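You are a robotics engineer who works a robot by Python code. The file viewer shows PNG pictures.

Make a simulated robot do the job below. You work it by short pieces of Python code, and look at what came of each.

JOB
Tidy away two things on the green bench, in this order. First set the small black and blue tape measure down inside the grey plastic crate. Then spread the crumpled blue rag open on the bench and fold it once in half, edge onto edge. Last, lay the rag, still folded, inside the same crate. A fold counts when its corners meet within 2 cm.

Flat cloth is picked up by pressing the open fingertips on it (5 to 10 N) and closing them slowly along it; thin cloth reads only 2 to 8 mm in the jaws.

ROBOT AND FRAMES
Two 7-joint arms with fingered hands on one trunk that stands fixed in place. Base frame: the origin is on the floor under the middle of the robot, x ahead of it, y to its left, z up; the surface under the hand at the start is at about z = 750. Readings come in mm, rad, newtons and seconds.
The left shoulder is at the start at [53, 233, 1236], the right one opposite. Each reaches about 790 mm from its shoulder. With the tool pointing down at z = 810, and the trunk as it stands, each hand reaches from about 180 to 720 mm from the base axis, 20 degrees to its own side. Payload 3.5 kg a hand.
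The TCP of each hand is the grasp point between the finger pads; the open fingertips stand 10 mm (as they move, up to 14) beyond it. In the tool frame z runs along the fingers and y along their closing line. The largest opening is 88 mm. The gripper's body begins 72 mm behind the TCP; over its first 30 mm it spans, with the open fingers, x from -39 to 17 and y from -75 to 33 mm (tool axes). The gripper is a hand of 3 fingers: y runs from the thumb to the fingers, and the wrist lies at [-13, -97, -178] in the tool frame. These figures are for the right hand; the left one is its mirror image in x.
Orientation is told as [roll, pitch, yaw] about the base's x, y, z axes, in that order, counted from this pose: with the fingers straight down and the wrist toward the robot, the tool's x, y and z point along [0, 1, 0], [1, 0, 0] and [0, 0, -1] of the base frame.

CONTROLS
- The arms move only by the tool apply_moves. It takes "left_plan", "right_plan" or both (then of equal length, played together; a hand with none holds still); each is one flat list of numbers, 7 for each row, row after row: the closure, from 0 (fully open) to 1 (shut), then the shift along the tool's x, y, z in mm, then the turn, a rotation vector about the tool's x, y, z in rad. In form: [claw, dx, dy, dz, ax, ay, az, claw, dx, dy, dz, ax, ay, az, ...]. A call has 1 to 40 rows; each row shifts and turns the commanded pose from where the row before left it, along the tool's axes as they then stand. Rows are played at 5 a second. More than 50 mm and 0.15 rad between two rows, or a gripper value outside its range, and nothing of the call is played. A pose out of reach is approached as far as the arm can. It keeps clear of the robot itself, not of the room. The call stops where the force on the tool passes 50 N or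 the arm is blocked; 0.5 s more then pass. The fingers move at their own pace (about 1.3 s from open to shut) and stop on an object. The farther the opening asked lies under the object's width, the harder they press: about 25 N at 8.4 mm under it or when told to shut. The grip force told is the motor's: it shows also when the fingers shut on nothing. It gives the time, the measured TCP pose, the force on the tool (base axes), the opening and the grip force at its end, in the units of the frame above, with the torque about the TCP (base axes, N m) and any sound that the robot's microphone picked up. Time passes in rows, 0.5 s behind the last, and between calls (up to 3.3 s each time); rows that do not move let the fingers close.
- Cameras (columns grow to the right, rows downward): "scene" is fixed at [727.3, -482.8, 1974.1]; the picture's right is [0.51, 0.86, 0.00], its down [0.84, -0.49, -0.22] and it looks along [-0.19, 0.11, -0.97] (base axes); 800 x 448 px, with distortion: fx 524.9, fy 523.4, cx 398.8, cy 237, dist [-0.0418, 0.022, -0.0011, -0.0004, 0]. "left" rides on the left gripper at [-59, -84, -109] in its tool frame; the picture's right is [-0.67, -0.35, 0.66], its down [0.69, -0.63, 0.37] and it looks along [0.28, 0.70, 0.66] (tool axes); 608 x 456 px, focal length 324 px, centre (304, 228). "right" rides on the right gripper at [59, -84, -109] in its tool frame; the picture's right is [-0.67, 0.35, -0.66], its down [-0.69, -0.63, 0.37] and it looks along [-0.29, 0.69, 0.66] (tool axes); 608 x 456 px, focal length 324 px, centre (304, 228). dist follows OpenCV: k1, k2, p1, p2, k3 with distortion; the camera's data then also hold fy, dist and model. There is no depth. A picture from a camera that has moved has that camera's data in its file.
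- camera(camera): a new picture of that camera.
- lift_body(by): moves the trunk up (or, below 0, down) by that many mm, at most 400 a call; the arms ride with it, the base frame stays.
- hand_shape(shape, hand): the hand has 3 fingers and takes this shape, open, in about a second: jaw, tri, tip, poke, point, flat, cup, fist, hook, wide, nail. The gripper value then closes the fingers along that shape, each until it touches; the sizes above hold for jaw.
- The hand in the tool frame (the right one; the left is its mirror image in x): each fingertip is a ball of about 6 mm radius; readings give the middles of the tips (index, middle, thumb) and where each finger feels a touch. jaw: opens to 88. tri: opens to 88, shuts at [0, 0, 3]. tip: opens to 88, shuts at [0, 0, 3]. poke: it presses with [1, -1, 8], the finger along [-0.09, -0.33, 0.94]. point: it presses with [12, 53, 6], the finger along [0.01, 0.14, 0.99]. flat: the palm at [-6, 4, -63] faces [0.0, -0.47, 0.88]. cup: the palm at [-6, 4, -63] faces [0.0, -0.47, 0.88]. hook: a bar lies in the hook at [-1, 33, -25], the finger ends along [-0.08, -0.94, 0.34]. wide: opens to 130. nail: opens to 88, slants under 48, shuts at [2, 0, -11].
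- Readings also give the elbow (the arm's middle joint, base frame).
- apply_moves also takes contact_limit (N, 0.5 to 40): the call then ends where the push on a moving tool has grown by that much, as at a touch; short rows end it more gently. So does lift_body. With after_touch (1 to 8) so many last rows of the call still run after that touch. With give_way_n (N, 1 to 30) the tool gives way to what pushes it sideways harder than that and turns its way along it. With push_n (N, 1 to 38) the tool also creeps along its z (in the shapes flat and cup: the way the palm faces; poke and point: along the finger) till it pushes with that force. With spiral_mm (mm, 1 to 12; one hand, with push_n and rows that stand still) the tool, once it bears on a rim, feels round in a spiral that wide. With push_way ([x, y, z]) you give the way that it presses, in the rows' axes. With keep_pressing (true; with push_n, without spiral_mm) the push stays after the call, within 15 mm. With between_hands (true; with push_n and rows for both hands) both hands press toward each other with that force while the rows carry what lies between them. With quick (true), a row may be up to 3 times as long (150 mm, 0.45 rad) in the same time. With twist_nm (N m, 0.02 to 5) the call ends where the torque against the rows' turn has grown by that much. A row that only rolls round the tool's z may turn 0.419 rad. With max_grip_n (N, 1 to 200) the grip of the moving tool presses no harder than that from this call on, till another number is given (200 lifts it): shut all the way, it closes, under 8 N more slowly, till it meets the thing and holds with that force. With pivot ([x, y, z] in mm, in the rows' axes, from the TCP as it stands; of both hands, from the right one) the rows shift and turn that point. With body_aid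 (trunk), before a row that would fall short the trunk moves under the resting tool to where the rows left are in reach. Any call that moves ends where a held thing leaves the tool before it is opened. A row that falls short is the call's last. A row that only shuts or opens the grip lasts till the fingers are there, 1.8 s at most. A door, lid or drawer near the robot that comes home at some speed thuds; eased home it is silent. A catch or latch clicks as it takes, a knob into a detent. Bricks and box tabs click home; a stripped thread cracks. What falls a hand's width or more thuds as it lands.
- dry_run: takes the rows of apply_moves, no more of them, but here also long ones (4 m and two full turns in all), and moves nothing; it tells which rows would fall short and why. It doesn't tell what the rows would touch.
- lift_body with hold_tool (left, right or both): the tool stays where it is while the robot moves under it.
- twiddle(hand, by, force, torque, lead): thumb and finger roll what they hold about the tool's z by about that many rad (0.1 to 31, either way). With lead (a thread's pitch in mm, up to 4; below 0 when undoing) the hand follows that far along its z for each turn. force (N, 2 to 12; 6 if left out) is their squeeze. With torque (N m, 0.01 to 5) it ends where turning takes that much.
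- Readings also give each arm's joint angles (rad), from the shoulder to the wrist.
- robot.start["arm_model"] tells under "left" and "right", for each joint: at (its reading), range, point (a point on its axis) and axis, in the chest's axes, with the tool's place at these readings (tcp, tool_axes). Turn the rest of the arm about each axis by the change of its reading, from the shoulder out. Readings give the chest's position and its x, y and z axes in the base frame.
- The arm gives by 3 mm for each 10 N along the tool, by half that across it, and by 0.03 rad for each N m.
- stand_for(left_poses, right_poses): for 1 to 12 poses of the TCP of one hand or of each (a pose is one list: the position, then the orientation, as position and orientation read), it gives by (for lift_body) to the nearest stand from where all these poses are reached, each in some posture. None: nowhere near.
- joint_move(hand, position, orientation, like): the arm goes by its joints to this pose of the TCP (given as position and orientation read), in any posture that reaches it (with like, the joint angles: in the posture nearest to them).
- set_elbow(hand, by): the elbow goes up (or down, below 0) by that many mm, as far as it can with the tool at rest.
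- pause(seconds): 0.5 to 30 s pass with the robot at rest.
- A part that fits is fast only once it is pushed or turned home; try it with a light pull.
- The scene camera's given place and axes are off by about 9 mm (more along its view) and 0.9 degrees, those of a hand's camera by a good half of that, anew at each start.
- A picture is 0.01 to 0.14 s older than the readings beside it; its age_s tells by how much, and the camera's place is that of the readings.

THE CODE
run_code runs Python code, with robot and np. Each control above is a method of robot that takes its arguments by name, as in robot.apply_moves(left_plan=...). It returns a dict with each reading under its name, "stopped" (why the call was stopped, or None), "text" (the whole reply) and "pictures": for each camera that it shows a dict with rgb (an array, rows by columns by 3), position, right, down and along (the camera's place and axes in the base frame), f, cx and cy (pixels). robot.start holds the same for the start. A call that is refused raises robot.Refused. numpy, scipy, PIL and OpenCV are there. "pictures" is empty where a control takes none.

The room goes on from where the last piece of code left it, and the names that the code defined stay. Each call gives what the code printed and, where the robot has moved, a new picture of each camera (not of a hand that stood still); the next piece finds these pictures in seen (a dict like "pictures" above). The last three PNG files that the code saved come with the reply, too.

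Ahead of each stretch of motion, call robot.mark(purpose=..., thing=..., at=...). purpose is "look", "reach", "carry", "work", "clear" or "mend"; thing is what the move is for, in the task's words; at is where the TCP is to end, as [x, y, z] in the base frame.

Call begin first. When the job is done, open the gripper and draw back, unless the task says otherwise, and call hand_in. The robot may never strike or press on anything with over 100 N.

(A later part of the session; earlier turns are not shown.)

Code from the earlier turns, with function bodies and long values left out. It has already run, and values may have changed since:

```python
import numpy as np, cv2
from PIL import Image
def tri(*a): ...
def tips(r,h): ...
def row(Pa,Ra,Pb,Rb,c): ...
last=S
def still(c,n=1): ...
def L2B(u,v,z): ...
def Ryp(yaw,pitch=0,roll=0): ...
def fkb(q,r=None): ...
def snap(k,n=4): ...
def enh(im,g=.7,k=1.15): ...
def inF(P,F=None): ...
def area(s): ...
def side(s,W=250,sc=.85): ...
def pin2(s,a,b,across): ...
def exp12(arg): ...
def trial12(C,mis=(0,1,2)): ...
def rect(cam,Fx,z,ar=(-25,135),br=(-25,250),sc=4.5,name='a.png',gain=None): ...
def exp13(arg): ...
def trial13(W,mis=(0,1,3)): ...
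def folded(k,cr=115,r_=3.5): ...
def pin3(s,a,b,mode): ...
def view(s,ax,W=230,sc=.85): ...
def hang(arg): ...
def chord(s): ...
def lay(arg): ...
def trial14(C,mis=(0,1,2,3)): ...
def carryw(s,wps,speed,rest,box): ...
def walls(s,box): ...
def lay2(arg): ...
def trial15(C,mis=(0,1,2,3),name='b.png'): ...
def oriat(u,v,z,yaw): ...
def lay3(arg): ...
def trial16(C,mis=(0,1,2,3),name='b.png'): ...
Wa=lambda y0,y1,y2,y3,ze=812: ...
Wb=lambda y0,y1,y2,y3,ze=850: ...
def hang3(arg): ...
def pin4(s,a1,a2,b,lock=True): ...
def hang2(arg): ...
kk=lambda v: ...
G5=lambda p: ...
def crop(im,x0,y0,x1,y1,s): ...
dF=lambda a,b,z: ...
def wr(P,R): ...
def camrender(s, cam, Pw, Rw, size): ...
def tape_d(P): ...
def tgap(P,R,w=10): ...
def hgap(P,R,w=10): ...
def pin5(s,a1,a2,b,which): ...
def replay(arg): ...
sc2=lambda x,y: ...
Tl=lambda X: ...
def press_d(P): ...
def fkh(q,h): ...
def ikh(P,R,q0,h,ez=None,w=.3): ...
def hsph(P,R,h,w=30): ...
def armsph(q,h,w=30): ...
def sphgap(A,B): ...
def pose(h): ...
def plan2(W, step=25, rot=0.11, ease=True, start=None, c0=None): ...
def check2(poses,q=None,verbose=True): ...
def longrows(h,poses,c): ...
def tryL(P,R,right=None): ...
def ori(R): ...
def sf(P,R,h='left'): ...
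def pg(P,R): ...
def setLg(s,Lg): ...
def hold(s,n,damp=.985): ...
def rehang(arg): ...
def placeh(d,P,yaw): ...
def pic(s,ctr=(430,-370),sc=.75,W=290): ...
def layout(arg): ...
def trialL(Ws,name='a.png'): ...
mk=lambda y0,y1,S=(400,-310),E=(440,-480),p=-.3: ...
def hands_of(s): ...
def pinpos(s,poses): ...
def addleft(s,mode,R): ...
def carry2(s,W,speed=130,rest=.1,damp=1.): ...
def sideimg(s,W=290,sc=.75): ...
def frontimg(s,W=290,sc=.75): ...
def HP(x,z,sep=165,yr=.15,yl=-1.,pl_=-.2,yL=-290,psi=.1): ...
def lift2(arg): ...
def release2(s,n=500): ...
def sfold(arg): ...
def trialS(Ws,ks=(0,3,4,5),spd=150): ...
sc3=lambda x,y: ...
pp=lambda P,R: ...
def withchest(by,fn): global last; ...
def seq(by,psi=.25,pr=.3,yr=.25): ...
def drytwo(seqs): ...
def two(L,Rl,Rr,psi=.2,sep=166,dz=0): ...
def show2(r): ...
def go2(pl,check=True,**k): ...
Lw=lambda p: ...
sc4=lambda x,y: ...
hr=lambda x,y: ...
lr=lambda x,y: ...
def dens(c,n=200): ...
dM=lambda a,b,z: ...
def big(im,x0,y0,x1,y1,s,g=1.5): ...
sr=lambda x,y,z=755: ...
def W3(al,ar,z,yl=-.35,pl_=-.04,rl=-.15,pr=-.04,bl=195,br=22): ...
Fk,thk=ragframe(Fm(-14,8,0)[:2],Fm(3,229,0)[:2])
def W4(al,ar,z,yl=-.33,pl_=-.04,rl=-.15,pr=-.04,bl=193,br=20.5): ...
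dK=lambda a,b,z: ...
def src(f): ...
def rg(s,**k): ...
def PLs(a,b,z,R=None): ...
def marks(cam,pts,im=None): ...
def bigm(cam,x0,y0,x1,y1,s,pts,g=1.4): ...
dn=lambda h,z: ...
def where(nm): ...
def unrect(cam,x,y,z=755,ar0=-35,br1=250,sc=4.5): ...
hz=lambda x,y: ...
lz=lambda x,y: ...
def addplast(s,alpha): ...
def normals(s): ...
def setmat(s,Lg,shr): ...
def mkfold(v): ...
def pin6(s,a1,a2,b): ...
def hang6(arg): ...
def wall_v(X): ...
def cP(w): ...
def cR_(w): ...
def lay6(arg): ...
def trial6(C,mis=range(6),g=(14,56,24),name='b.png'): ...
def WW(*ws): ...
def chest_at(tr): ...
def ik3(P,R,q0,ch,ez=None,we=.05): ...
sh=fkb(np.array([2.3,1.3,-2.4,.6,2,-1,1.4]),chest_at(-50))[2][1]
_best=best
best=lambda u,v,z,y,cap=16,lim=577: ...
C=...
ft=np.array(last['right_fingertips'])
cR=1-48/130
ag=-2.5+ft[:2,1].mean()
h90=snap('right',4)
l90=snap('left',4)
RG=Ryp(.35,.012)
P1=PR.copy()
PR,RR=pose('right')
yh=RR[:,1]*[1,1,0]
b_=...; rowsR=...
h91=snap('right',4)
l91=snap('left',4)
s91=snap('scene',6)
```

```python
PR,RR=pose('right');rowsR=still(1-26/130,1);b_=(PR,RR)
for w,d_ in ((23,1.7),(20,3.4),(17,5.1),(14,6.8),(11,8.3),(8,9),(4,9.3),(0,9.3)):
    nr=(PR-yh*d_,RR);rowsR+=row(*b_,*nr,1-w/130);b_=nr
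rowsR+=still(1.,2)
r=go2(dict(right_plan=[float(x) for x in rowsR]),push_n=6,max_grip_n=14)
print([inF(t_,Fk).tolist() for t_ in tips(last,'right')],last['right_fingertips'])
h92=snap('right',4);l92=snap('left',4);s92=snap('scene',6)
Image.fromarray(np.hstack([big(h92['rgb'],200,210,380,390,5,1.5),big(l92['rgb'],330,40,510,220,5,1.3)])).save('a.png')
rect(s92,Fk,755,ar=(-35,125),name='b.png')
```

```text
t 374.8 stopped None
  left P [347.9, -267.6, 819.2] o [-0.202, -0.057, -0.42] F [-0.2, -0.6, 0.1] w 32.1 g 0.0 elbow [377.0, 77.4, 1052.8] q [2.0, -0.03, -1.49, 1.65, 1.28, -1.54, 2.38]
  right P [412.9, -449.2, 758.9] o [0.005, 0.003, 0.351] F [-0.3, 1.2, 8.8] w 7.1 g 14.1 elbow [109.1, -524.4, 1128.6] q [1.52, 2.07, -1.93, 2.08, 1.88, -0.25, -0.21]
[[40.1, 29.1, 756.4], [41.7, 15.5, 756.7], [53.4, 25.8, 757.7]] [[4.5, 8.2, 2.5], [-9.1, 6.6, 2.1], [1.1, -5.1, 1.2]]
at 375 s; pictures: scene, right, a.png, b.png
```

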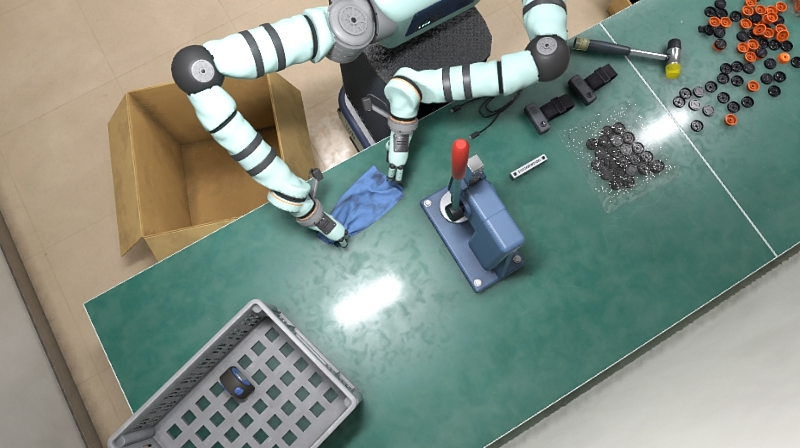

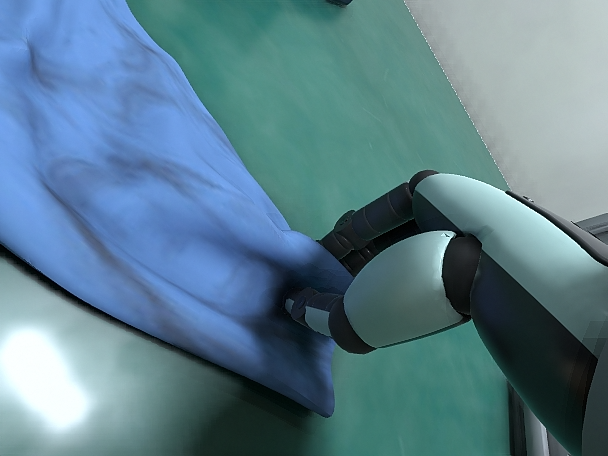

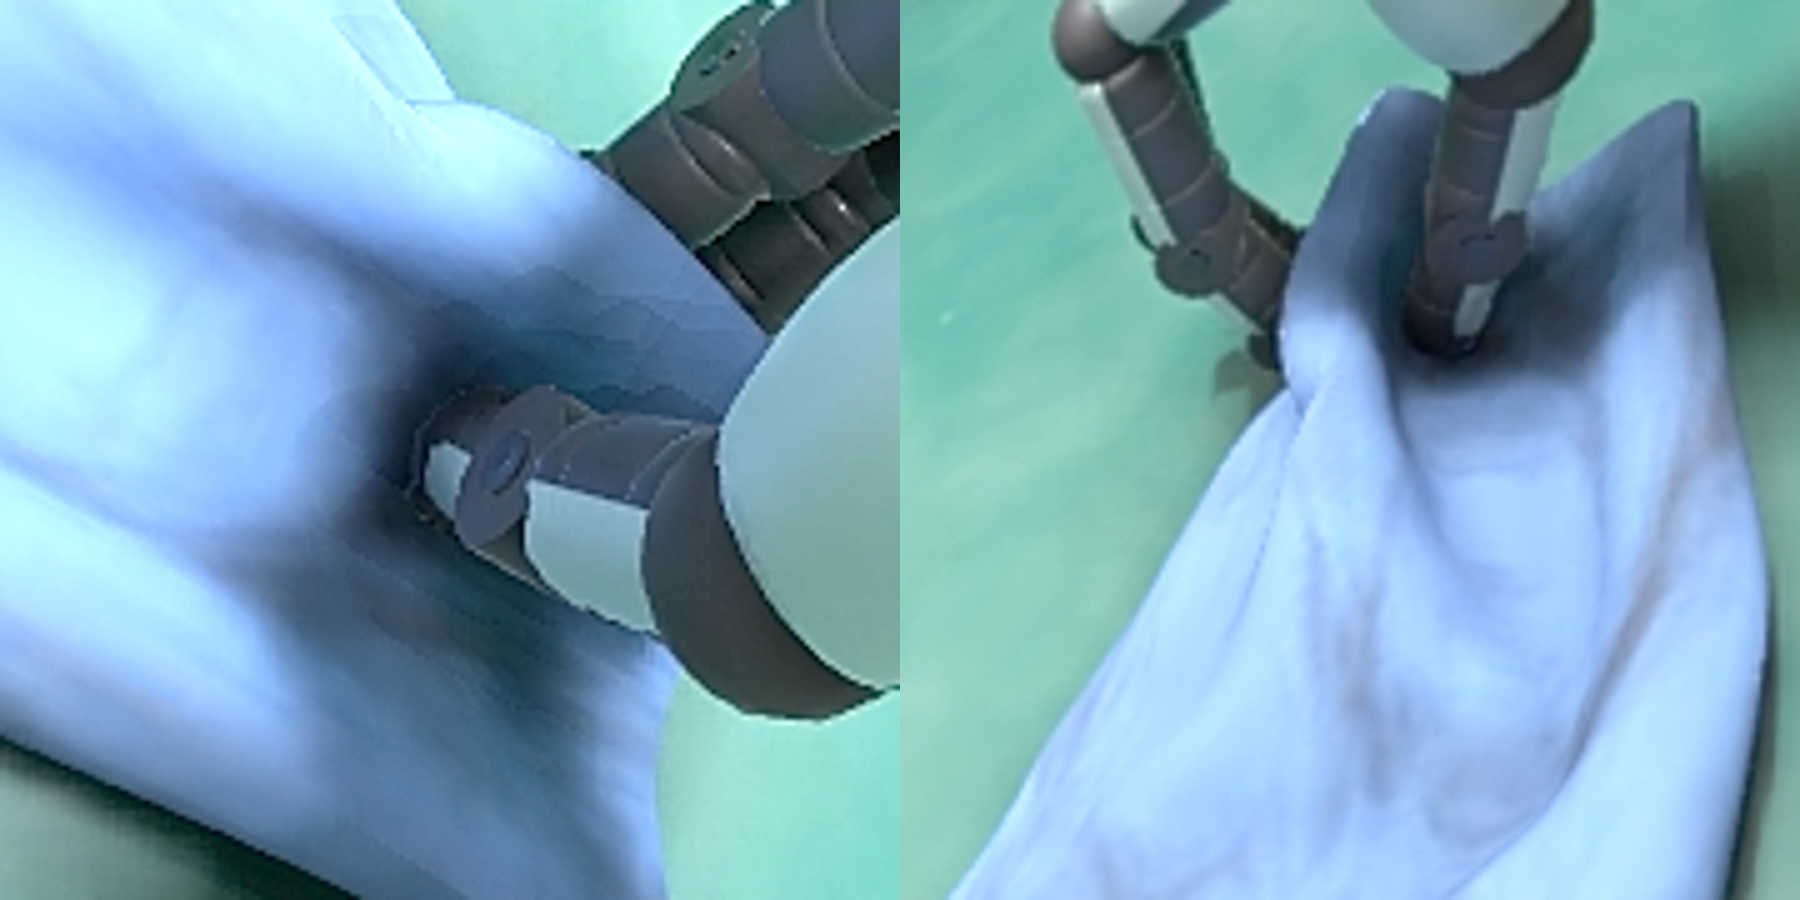

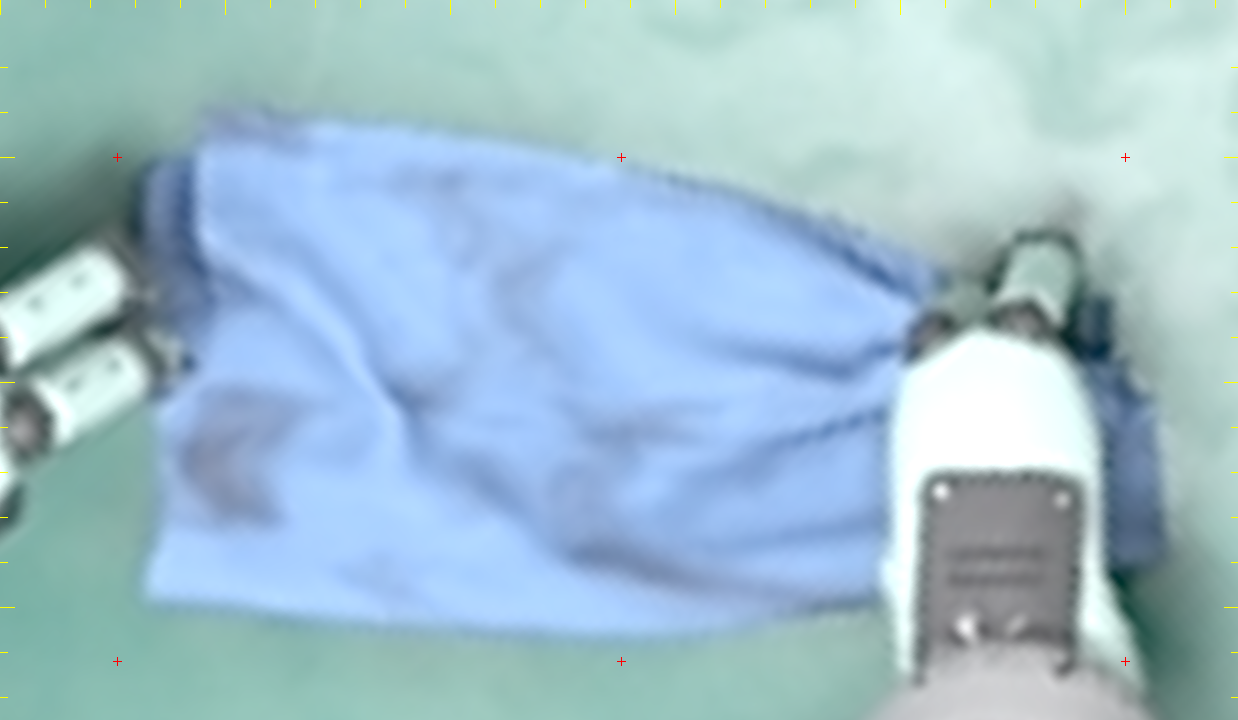

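```python
PG,RGc=pose('right');RGc=Ryp(.35,0)
robot.mark(purpose='carry',thing='blue rag',at=[float(x) for x in L2B(72,72,840)])
pl=plan2([dict(right=(PG+[0,0,10],RGc,1.)),dict(right=(PG+dK(1,12,50),RGc,1.))],step=9,rot=.05)
check2(plan2.poses);r=go2(pl)
print(last['right_fingertips'])
h93=snap('right',4);l93=snap('left',4);s93=snap('scene',6)
Image.fromarray(np.hstack([enh(l93['rgb']),enh(h93['rgb'])])).resize((1824,684),Image.BICUBIC).save('a.png')
rect(s93,Fk,755,ar=(-35,125),name='b.png')
```

```text
ik,Lpress,Robst,LR [(0, 68, 163, 79), (0, 68, 163, 79), (0, 68, 164, 79), (0, 68, 166, 79), (0, 68, 169, 79), (0, 68, 173, 79), (0, 68, 175, 79)] 
 elbows {'left': [380.0, 78.0, 1055.0], 'right': [80.0, -519.0, 1139.0]} {'left': [2.0, -0.03, -1.49, 1.65, 1.28, -1.54, 2.38], 'right': [1.55, 2.18, -1.81, 2.17, 1.9, -0.42, -0.1]}
t 376.7 stopped None
  left P [348.3, -268.2, 818.9] o [-0.202, -0.057, -0.42] F [-0.1, 0.5, 0.2] w 32.1 g 0.1 elbow [376.8, 76.0, 1055.5] q [2.0, -0.03, -1.49, 1.65, 1.28, -1.54, 2.38]
  right P [406.7, -439.9, 807.1] o [-0.004, 0.009, 0.35] F [0.0, 0.4, 0.4] w 4.9 g 14.1 elbow [76.0, -518.0, 1140.1] q [1.53, 2.18, -1.78, 2.18, 1.87, -0.42, -0.07]
[[4.5, 8.2, 2.5], [-9.0, 5.4, 3.1], [1.4, -5.8, 0.8]]
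at 377 s; pictures: scene, right, a.png, b.png
```

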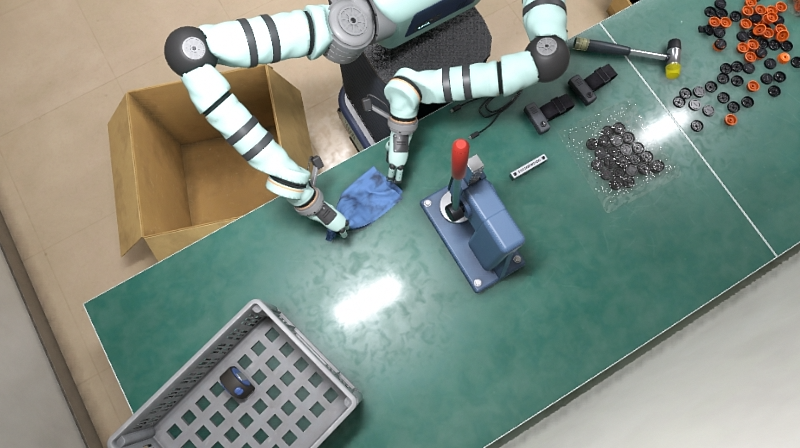

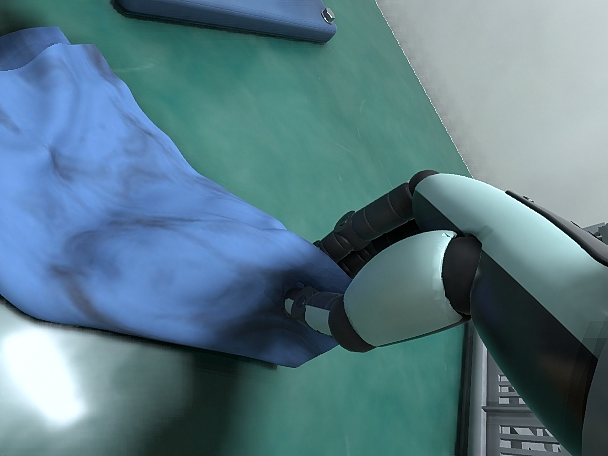

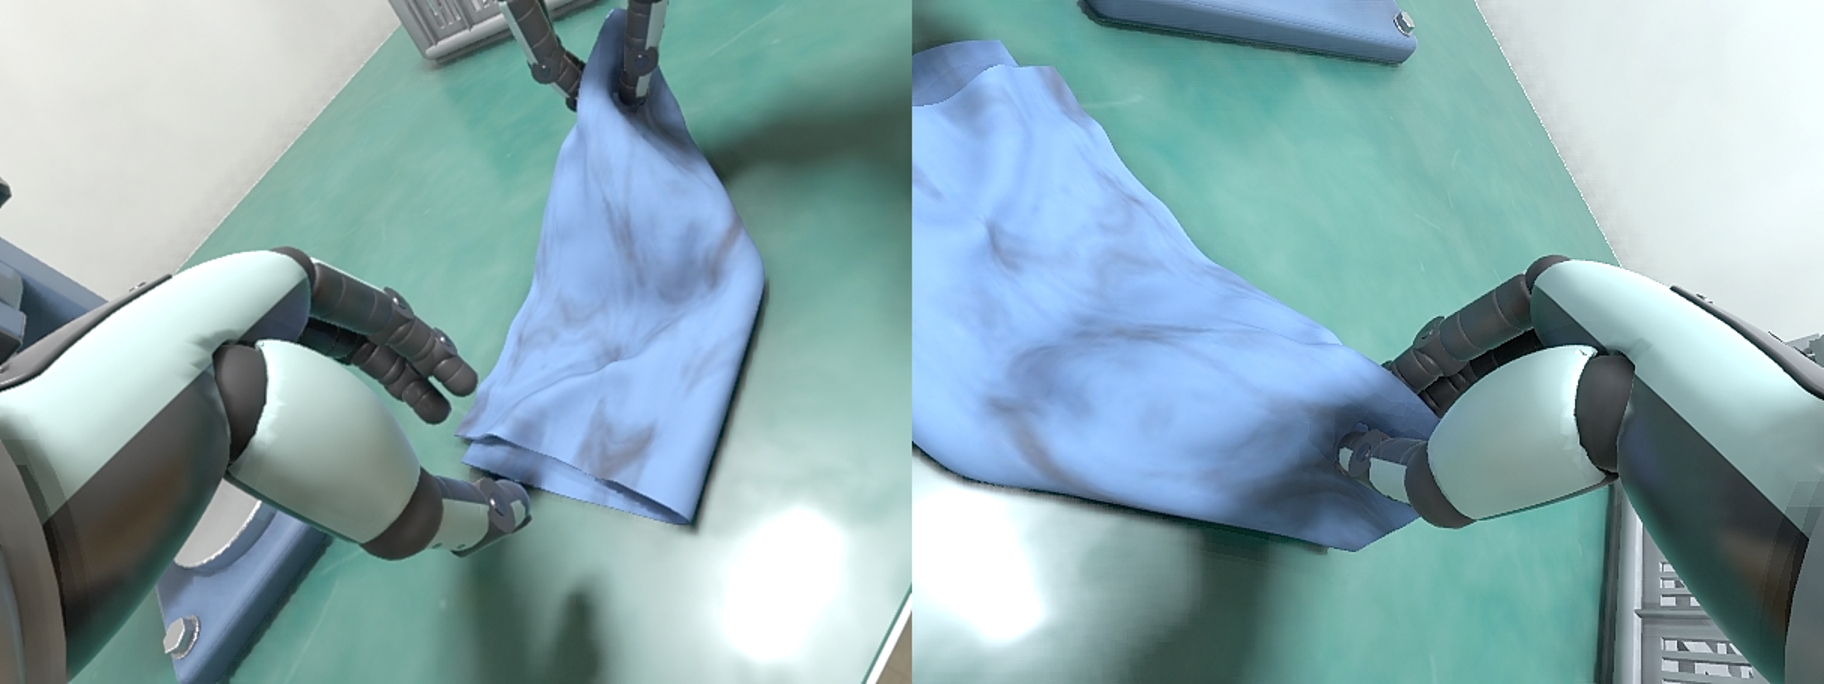

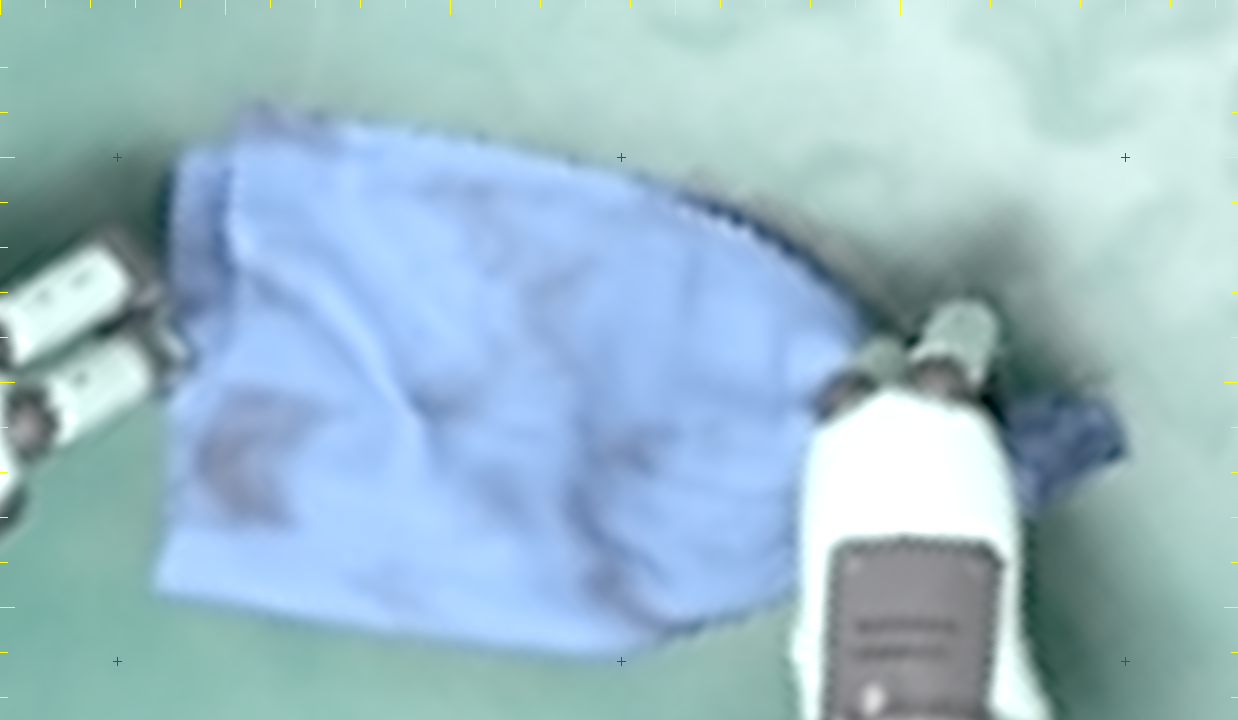

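```python
for ph in ((296,367),(338,345),(275,364)):
    for ps in ((1125,450),(1105,400),(1040,510)):
        X,e=tri((s93,unrect(s93,*ps)),(h93,ph));print(ph,ps,inF(X,Fk),e)
s93=snap('scene',14);h93=snap('right',8);l93=snap('left',8)
Image.fromarray(np.hstack([big(h93['rgb'],200,210,380,390,5,1.6),big(l93['rgb'],335,0,515,180,5,1.4)])).save('a.png')
Image.fromarray(rect(s93,Fk,755,ar=(0,120),br=(-20,130),sc=8,name=None)).save('b.png')
```

```text
(296, 367) (1125, 450) [ 61.1  -1.4 770.6] [0.1, 0.1]
(296, 367) (1105, 400) [ 55.3  -0.3 766.3] [5.3, 5.3]
(296, 367) (1040, 510) [ 70.1  13.9 791.3] [1.5, 1.5]
(338, 345) (1125, 450) [ 52.7  -2.7 798.7] [2.1, 2.1]
(338, 345) (1105, 400) [ 46.8  -1.7 795. ] [3.2, 3.2]
(338, 345) (1040, 510) [ 62.7  12.5 815.1] [0.3, 0.3]
(275, 364) (1125, 450) [ 62.7   1.5 757.1] [2.5, 2.5]
(275, 364) (1105, 400) [ 56.8   2.7 751.9] [2.9, 2.9]
(275, 364) (1040, 510) [ 71.6  16.5 779.8] [0.6, 0.6]
at 377 s; pictures: a.png, b.png
```

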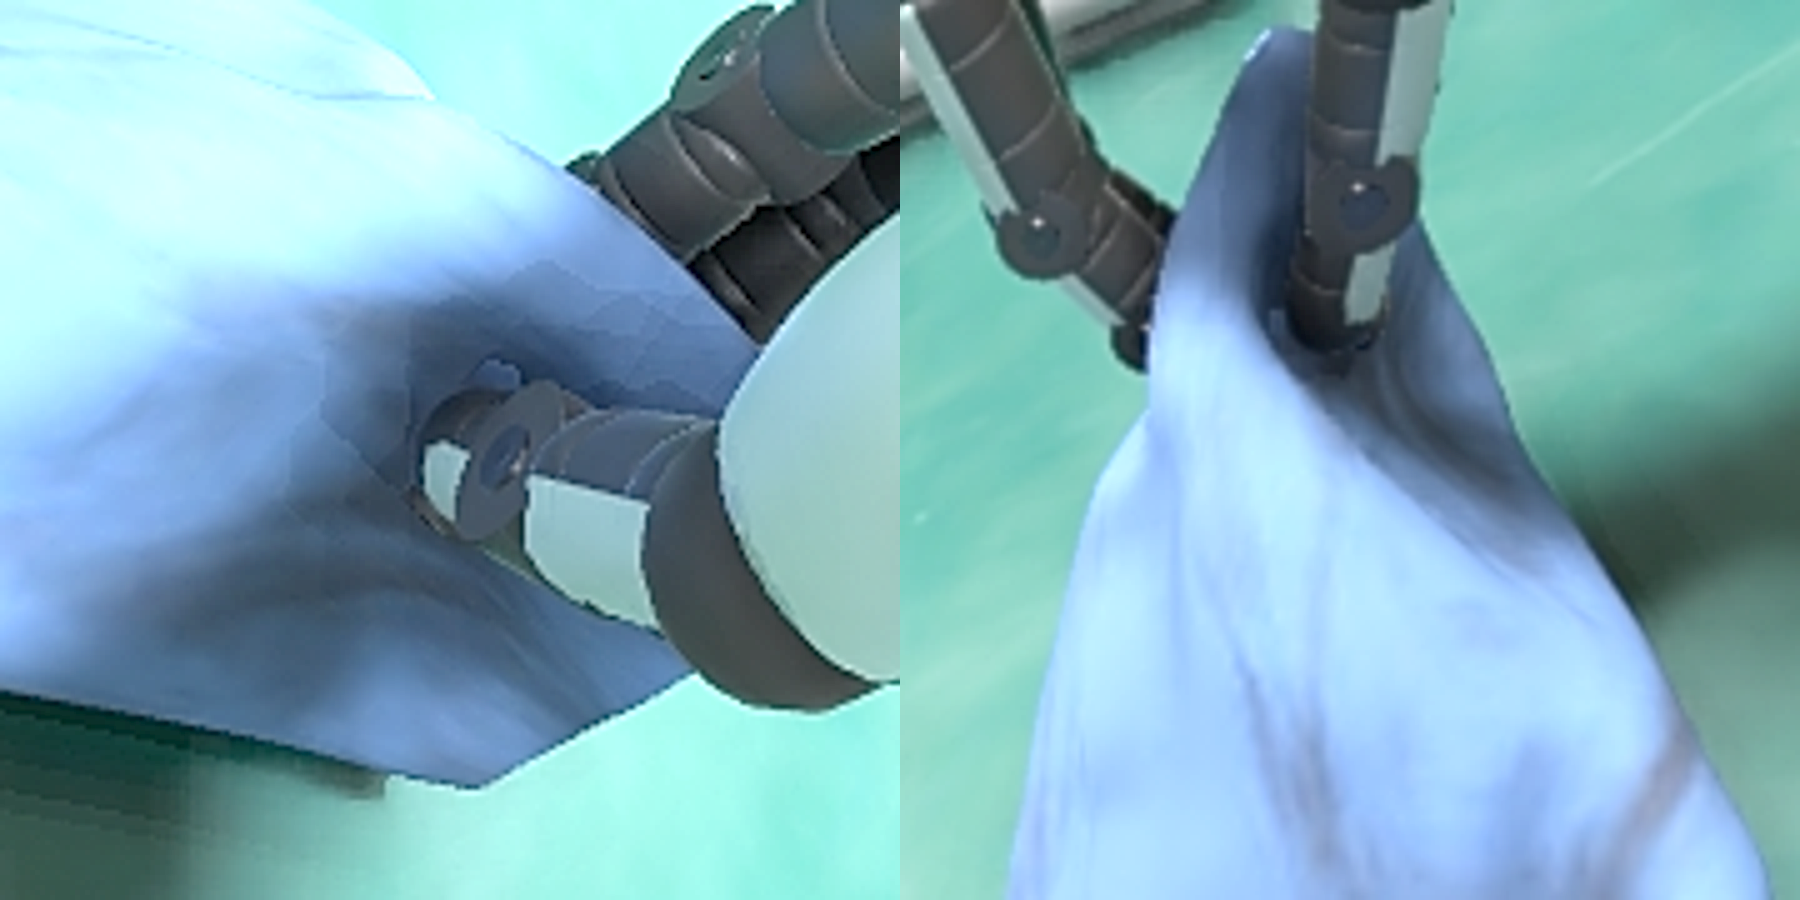

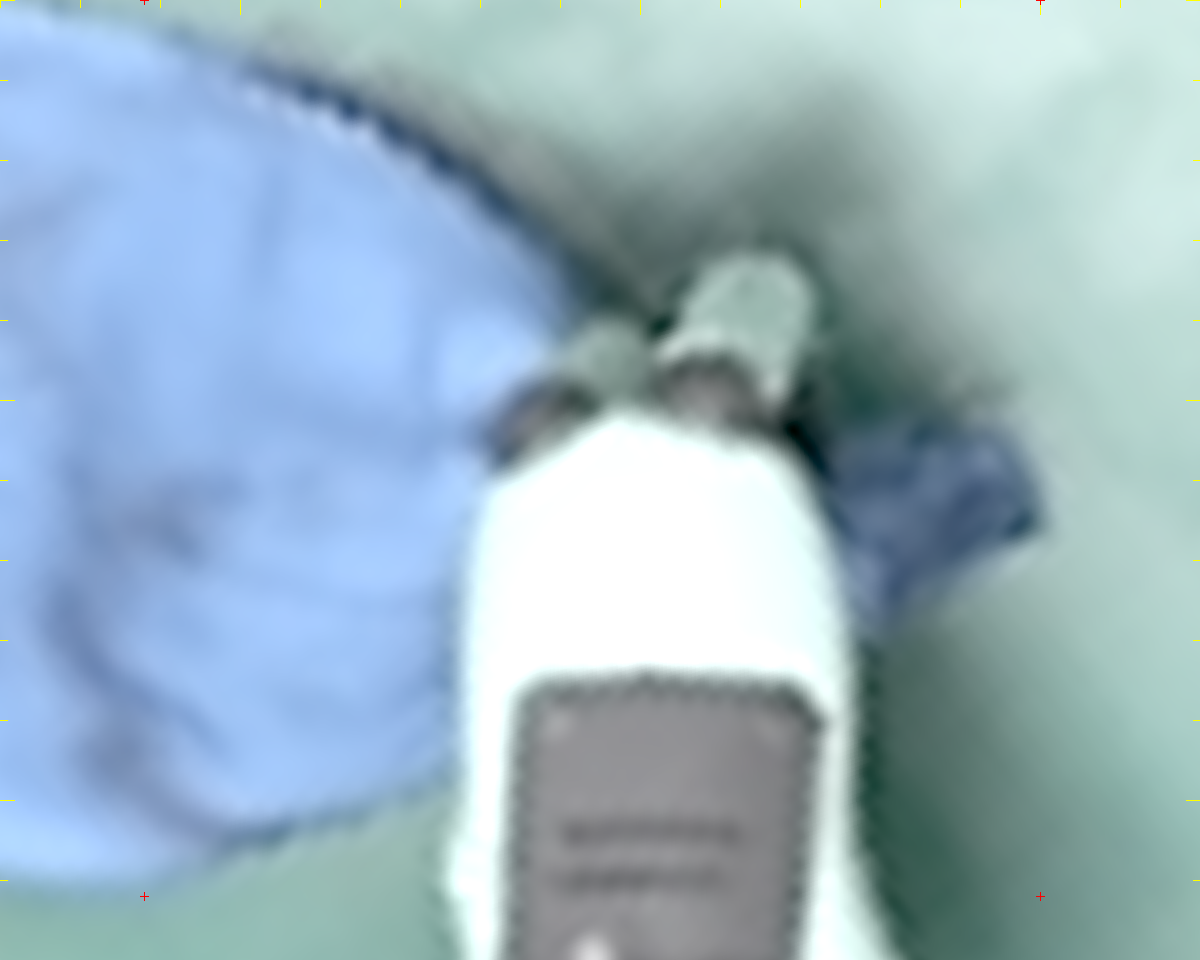

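```python
PL,RL=pose('left');Rr=Ryp(.35,0)
W=[dict(left=((350,-235,875),Ryp(-.45,-.09,-.16),.6),right=(PG+dK(2,24,75),Rr,1.)),
   dict(left=((375,-165,960),Ryp(-.5,-.1,-.1),.5),right=(PG+dK(5,62,138),Ryp(.33,-.02),1.)),
   dict(left=((392,-115,1010),Ryp(-.5,-.1,-.05),.4),right=(PG+dK(8,102,200),Ryp(.3,-.05),1.)),
   dict(left=((398,-95,1025),Ryp(-.5,-.1,-.03),.4),right=(PG+dK(6,112,250),Ryp(.27,-.08),1.))]
pl=plan2(W,step=20,rot=.08,c0={'left':.62,'right':1.});o,q=check2(plan2.poses);print(len(pl['left_plan'])//7,W[-1]['right'][0])
print(robot.dry_run(**pl)['text'][:400])
```

```text
ik,Lpress,Robst,LR [(0, 70, 176, 78), (0, 77, 177, 76), (0, 86, 175, 68), (0, 87, 173, 62), (0, 82, 171, 59), (0, 76, 170, 61), (0, 70, 169, 66), (0, 65, 169, 74), (0, 60, 165, 83), (0, 56, 162, 94), (0, 52, 158, 106), (0, 47, 156, 119), (0, 45, 153, 135), (1, 45, 148, 146), (0, 47, 145, 153), (0, 49, 142, 159), (0, 50, 140, 161)] 
 elbows {'left': [388.0, 251.0, 1191.0], 'right': [-11.0, -468.0, 1187.0]} {'left': [2.24, 0.66, -1.2, 2.09, 1.84, -1.72, 2.05], 'right': [1.49, 2.54, -0.99, 2.46, 2.35, -0.88, 0.37]}
17 [ 368.2 -346.3 1008.9]
every row is in reach
left fingertips at the last pose, as now bent (base frame): [[415.0, -109.0, 1024.0], [421.0, -97.0, 1024.0], [378.0, -83.0, 1019.0]]
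right fingertips at the last pose, as now bent (base frame): [[375.0, -340.0, 1006.0], [377.0, -353.0, 1006.0], [362.0, -346.0, 1007.0]]
at 377 s; pictures: scene
```

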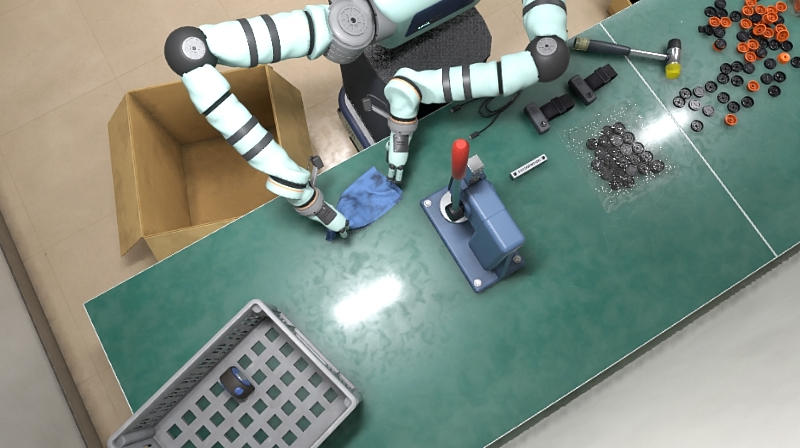

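```python
W=[dict(left=((350,-235,875),Ryp(-.45,-.09,-.16),.6),right=(PG+dK(2,24,75),Rr,1.)),
   dict(left=((372,-165,960),Ryp(-.5,-.1,-.1),.5),right=(PG+dK(3,60,138),Ryp(.32,-.01),1.)),
   dict(left=((385,-110,1010),Ryp(-.5,-.1,-.05),.35),right=(PG+dK(-3,90,200),Ryp(.26,-.03),1.)),
   dict(left=((388,-85,1025),Ryp(-.5,-.1,-.03),.3),right=(PG+dK(-28,88,252),Ryp(.15,-.05),1.))]
pl=plan2(W,step=18,rot=.08,c0={'left':.62,'right':1.});o,q=check2(plan2.poses)
robot.mark(purpose='carry',thing='blue rag',at=[float(x) for x in L2B(72,72,840)])
r=go2(pl)
print(last['right_fingertips'])
h94=snap('right',3);l94=snap('left',3);s94=snap('scene',6)
Image.fromarray(np.hstack([enh(l94['rgb']),enh(h94['rgb'])])).resize((1824,684),Image.BICUBIC).save('a.png')
Image.fromarray(big(s94['rgb'],320,150,440,270,8,1.2)).save('b.png')
```

```text
ik,Lpress,Robst,LR [(0, 70, 176, 78), (0, 76, 178, 76), (0, 84, 176, 70), (0, 88, 174, 64), (0, 84, 172, 60), (0, 80, 171, 59), (0, 74, 170, 62), (0, 70, 169, 67), (0, 66, 168, 74), (0, 62, 164, 83), (0, 59, 160, 92), (0, 56, 156, 103), (0, 53, 153, 115), (0, 52, 149, 127), (0, 53, 145, 137), (0, 56, 141, 145), (0, 59, 134, 152), (0, 62, 127, 157), (0, 64, 123, 159)] 
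 elbows {'left': [385.0, 259.0, 1196.0], 'right': [43.0, -501.0, 1168.0]} {'left': [2.25, 0.69, -1.19, 2.14, 1.86, -1.72, 2.09], 'right': [1.57, 2.32, -1.01, 2.36, 2.15, -1.08, 0.73]}
t 381.0 stopped None
  left P [387.8, -83.3, 1024.8] o [-0.033, -0.099, -0.503] F [-0.3, 1.4, -0.2] w 62.8 g 0.1 elbow [380.0, 265.5, 1197.8] q [2.27, 0.7, -1.19, 2.15, 1.87, -1.71, 2.08]
  right P [408.0, -354.8, 1010.8] o [0.005, -0.051, 0.155] F [0.1, 0.4, 0.6] w 4.9 g 14.2 elbow [40.1, -500.4, 1167.3] q [1.58, 2.32, -1.0, 2.36, 2.17, -1.09, 0.73]
[[4.5, 8.2, 2.5], [-9.0, 5.4, 3.1], [0.8, -4.7, 1.6]]
at 383 s; pictures: scene, right, left, a.png, b.png
```

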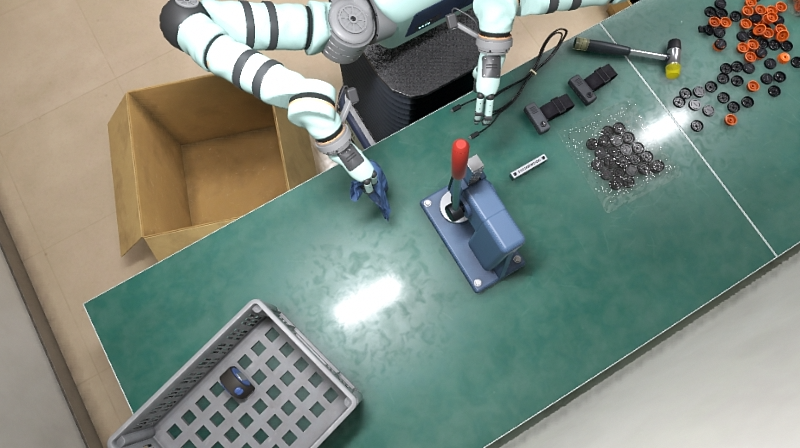

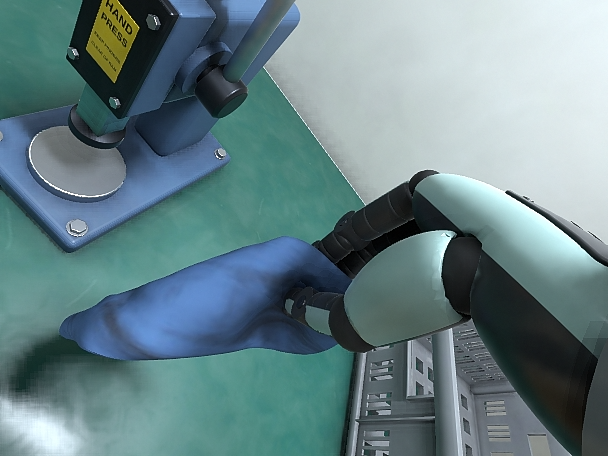

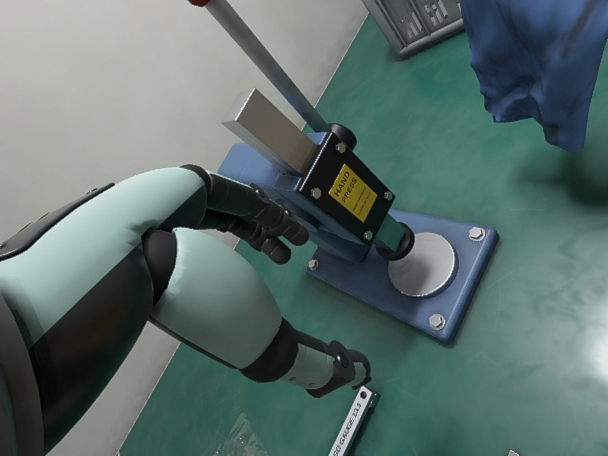

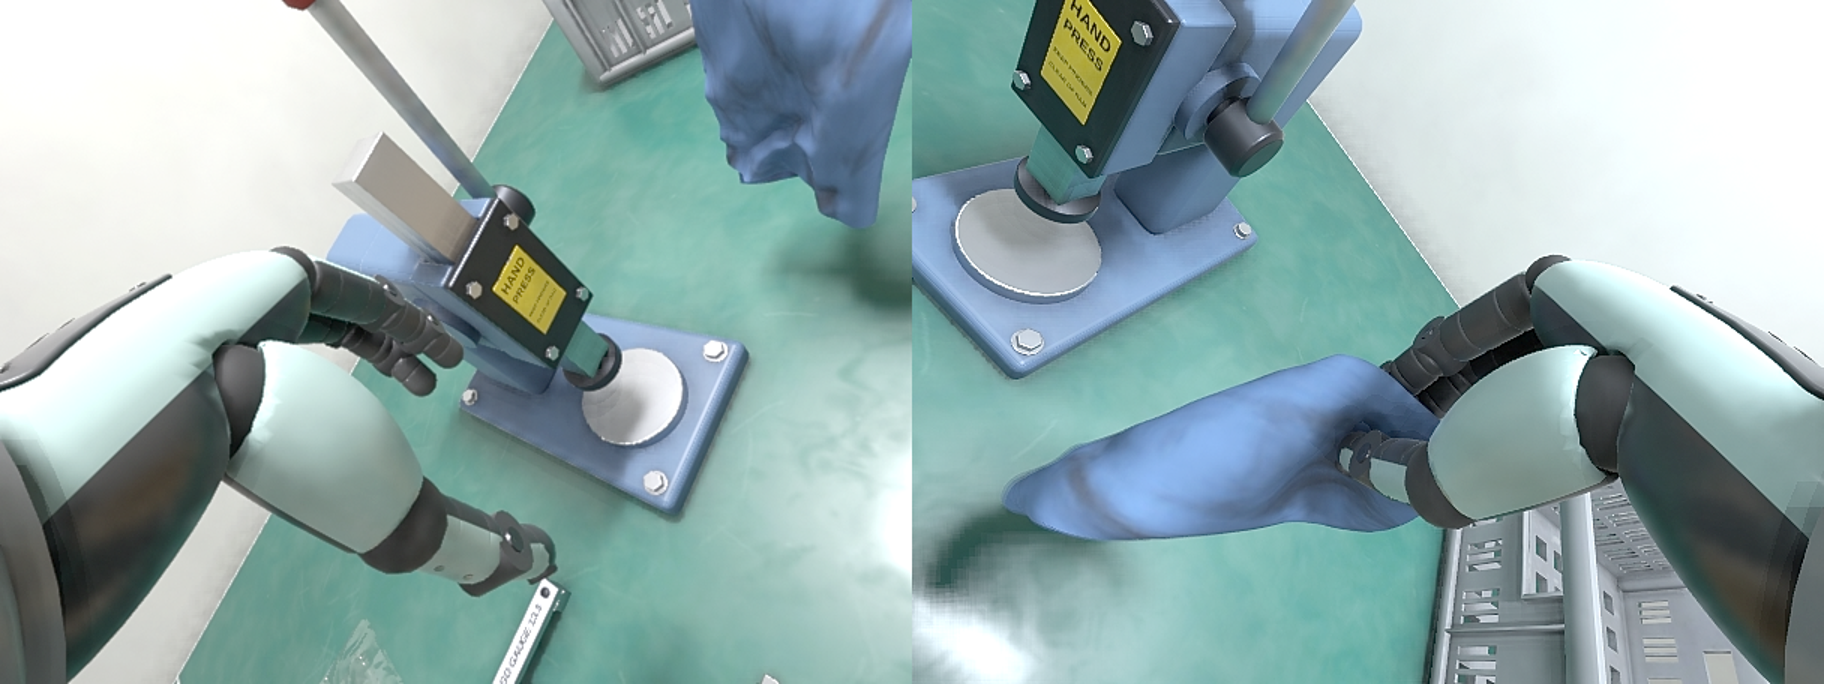

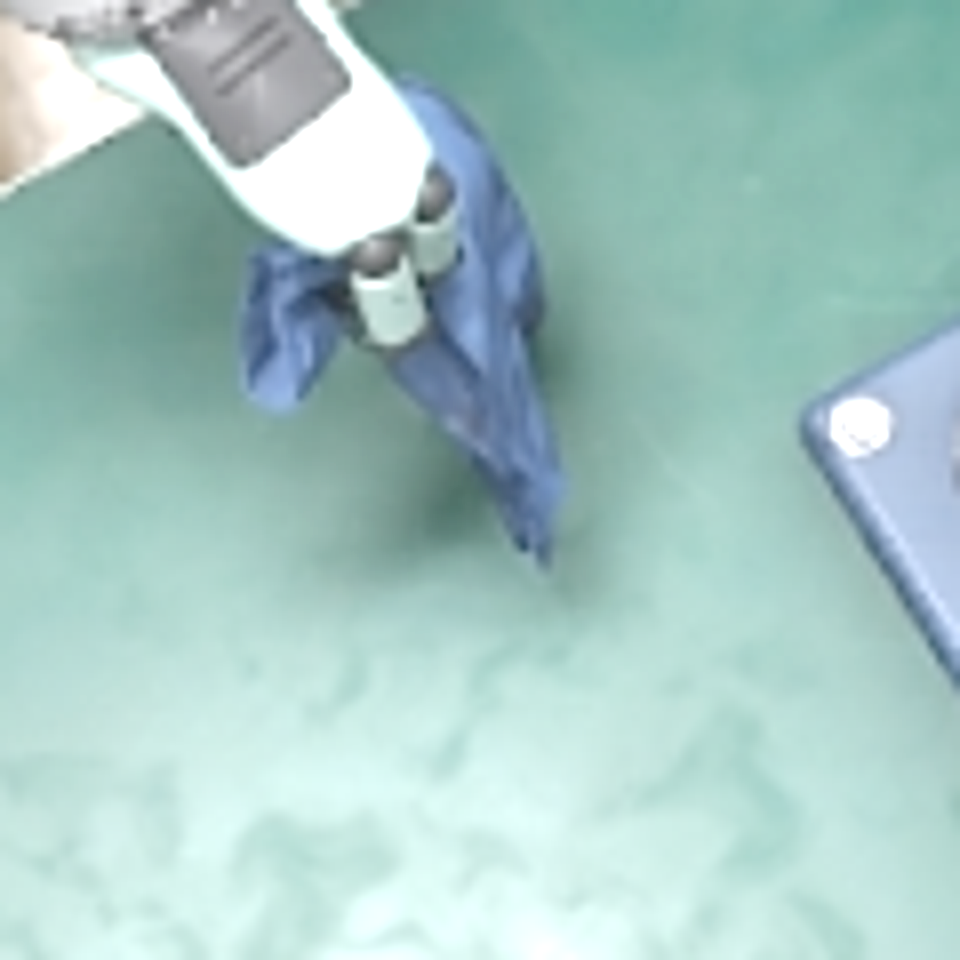

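```python
h94=snap('right',8);l94=snap('left',10);s94=snap('scene',14)
Image.fromarray(big(l94['rgb'],448,0,608,170,7,1.7)).save('a.png')
Image.fromarray(big(s94['rgb'],340,150,410,230,14,1.3)).save('b.png')
Image.fromarray(big(h94['rgb'],40,220,360,380,5,1.7)).save('c.png')
```

```text
at 383 s; pictures: a.png, b.png, c.png
```

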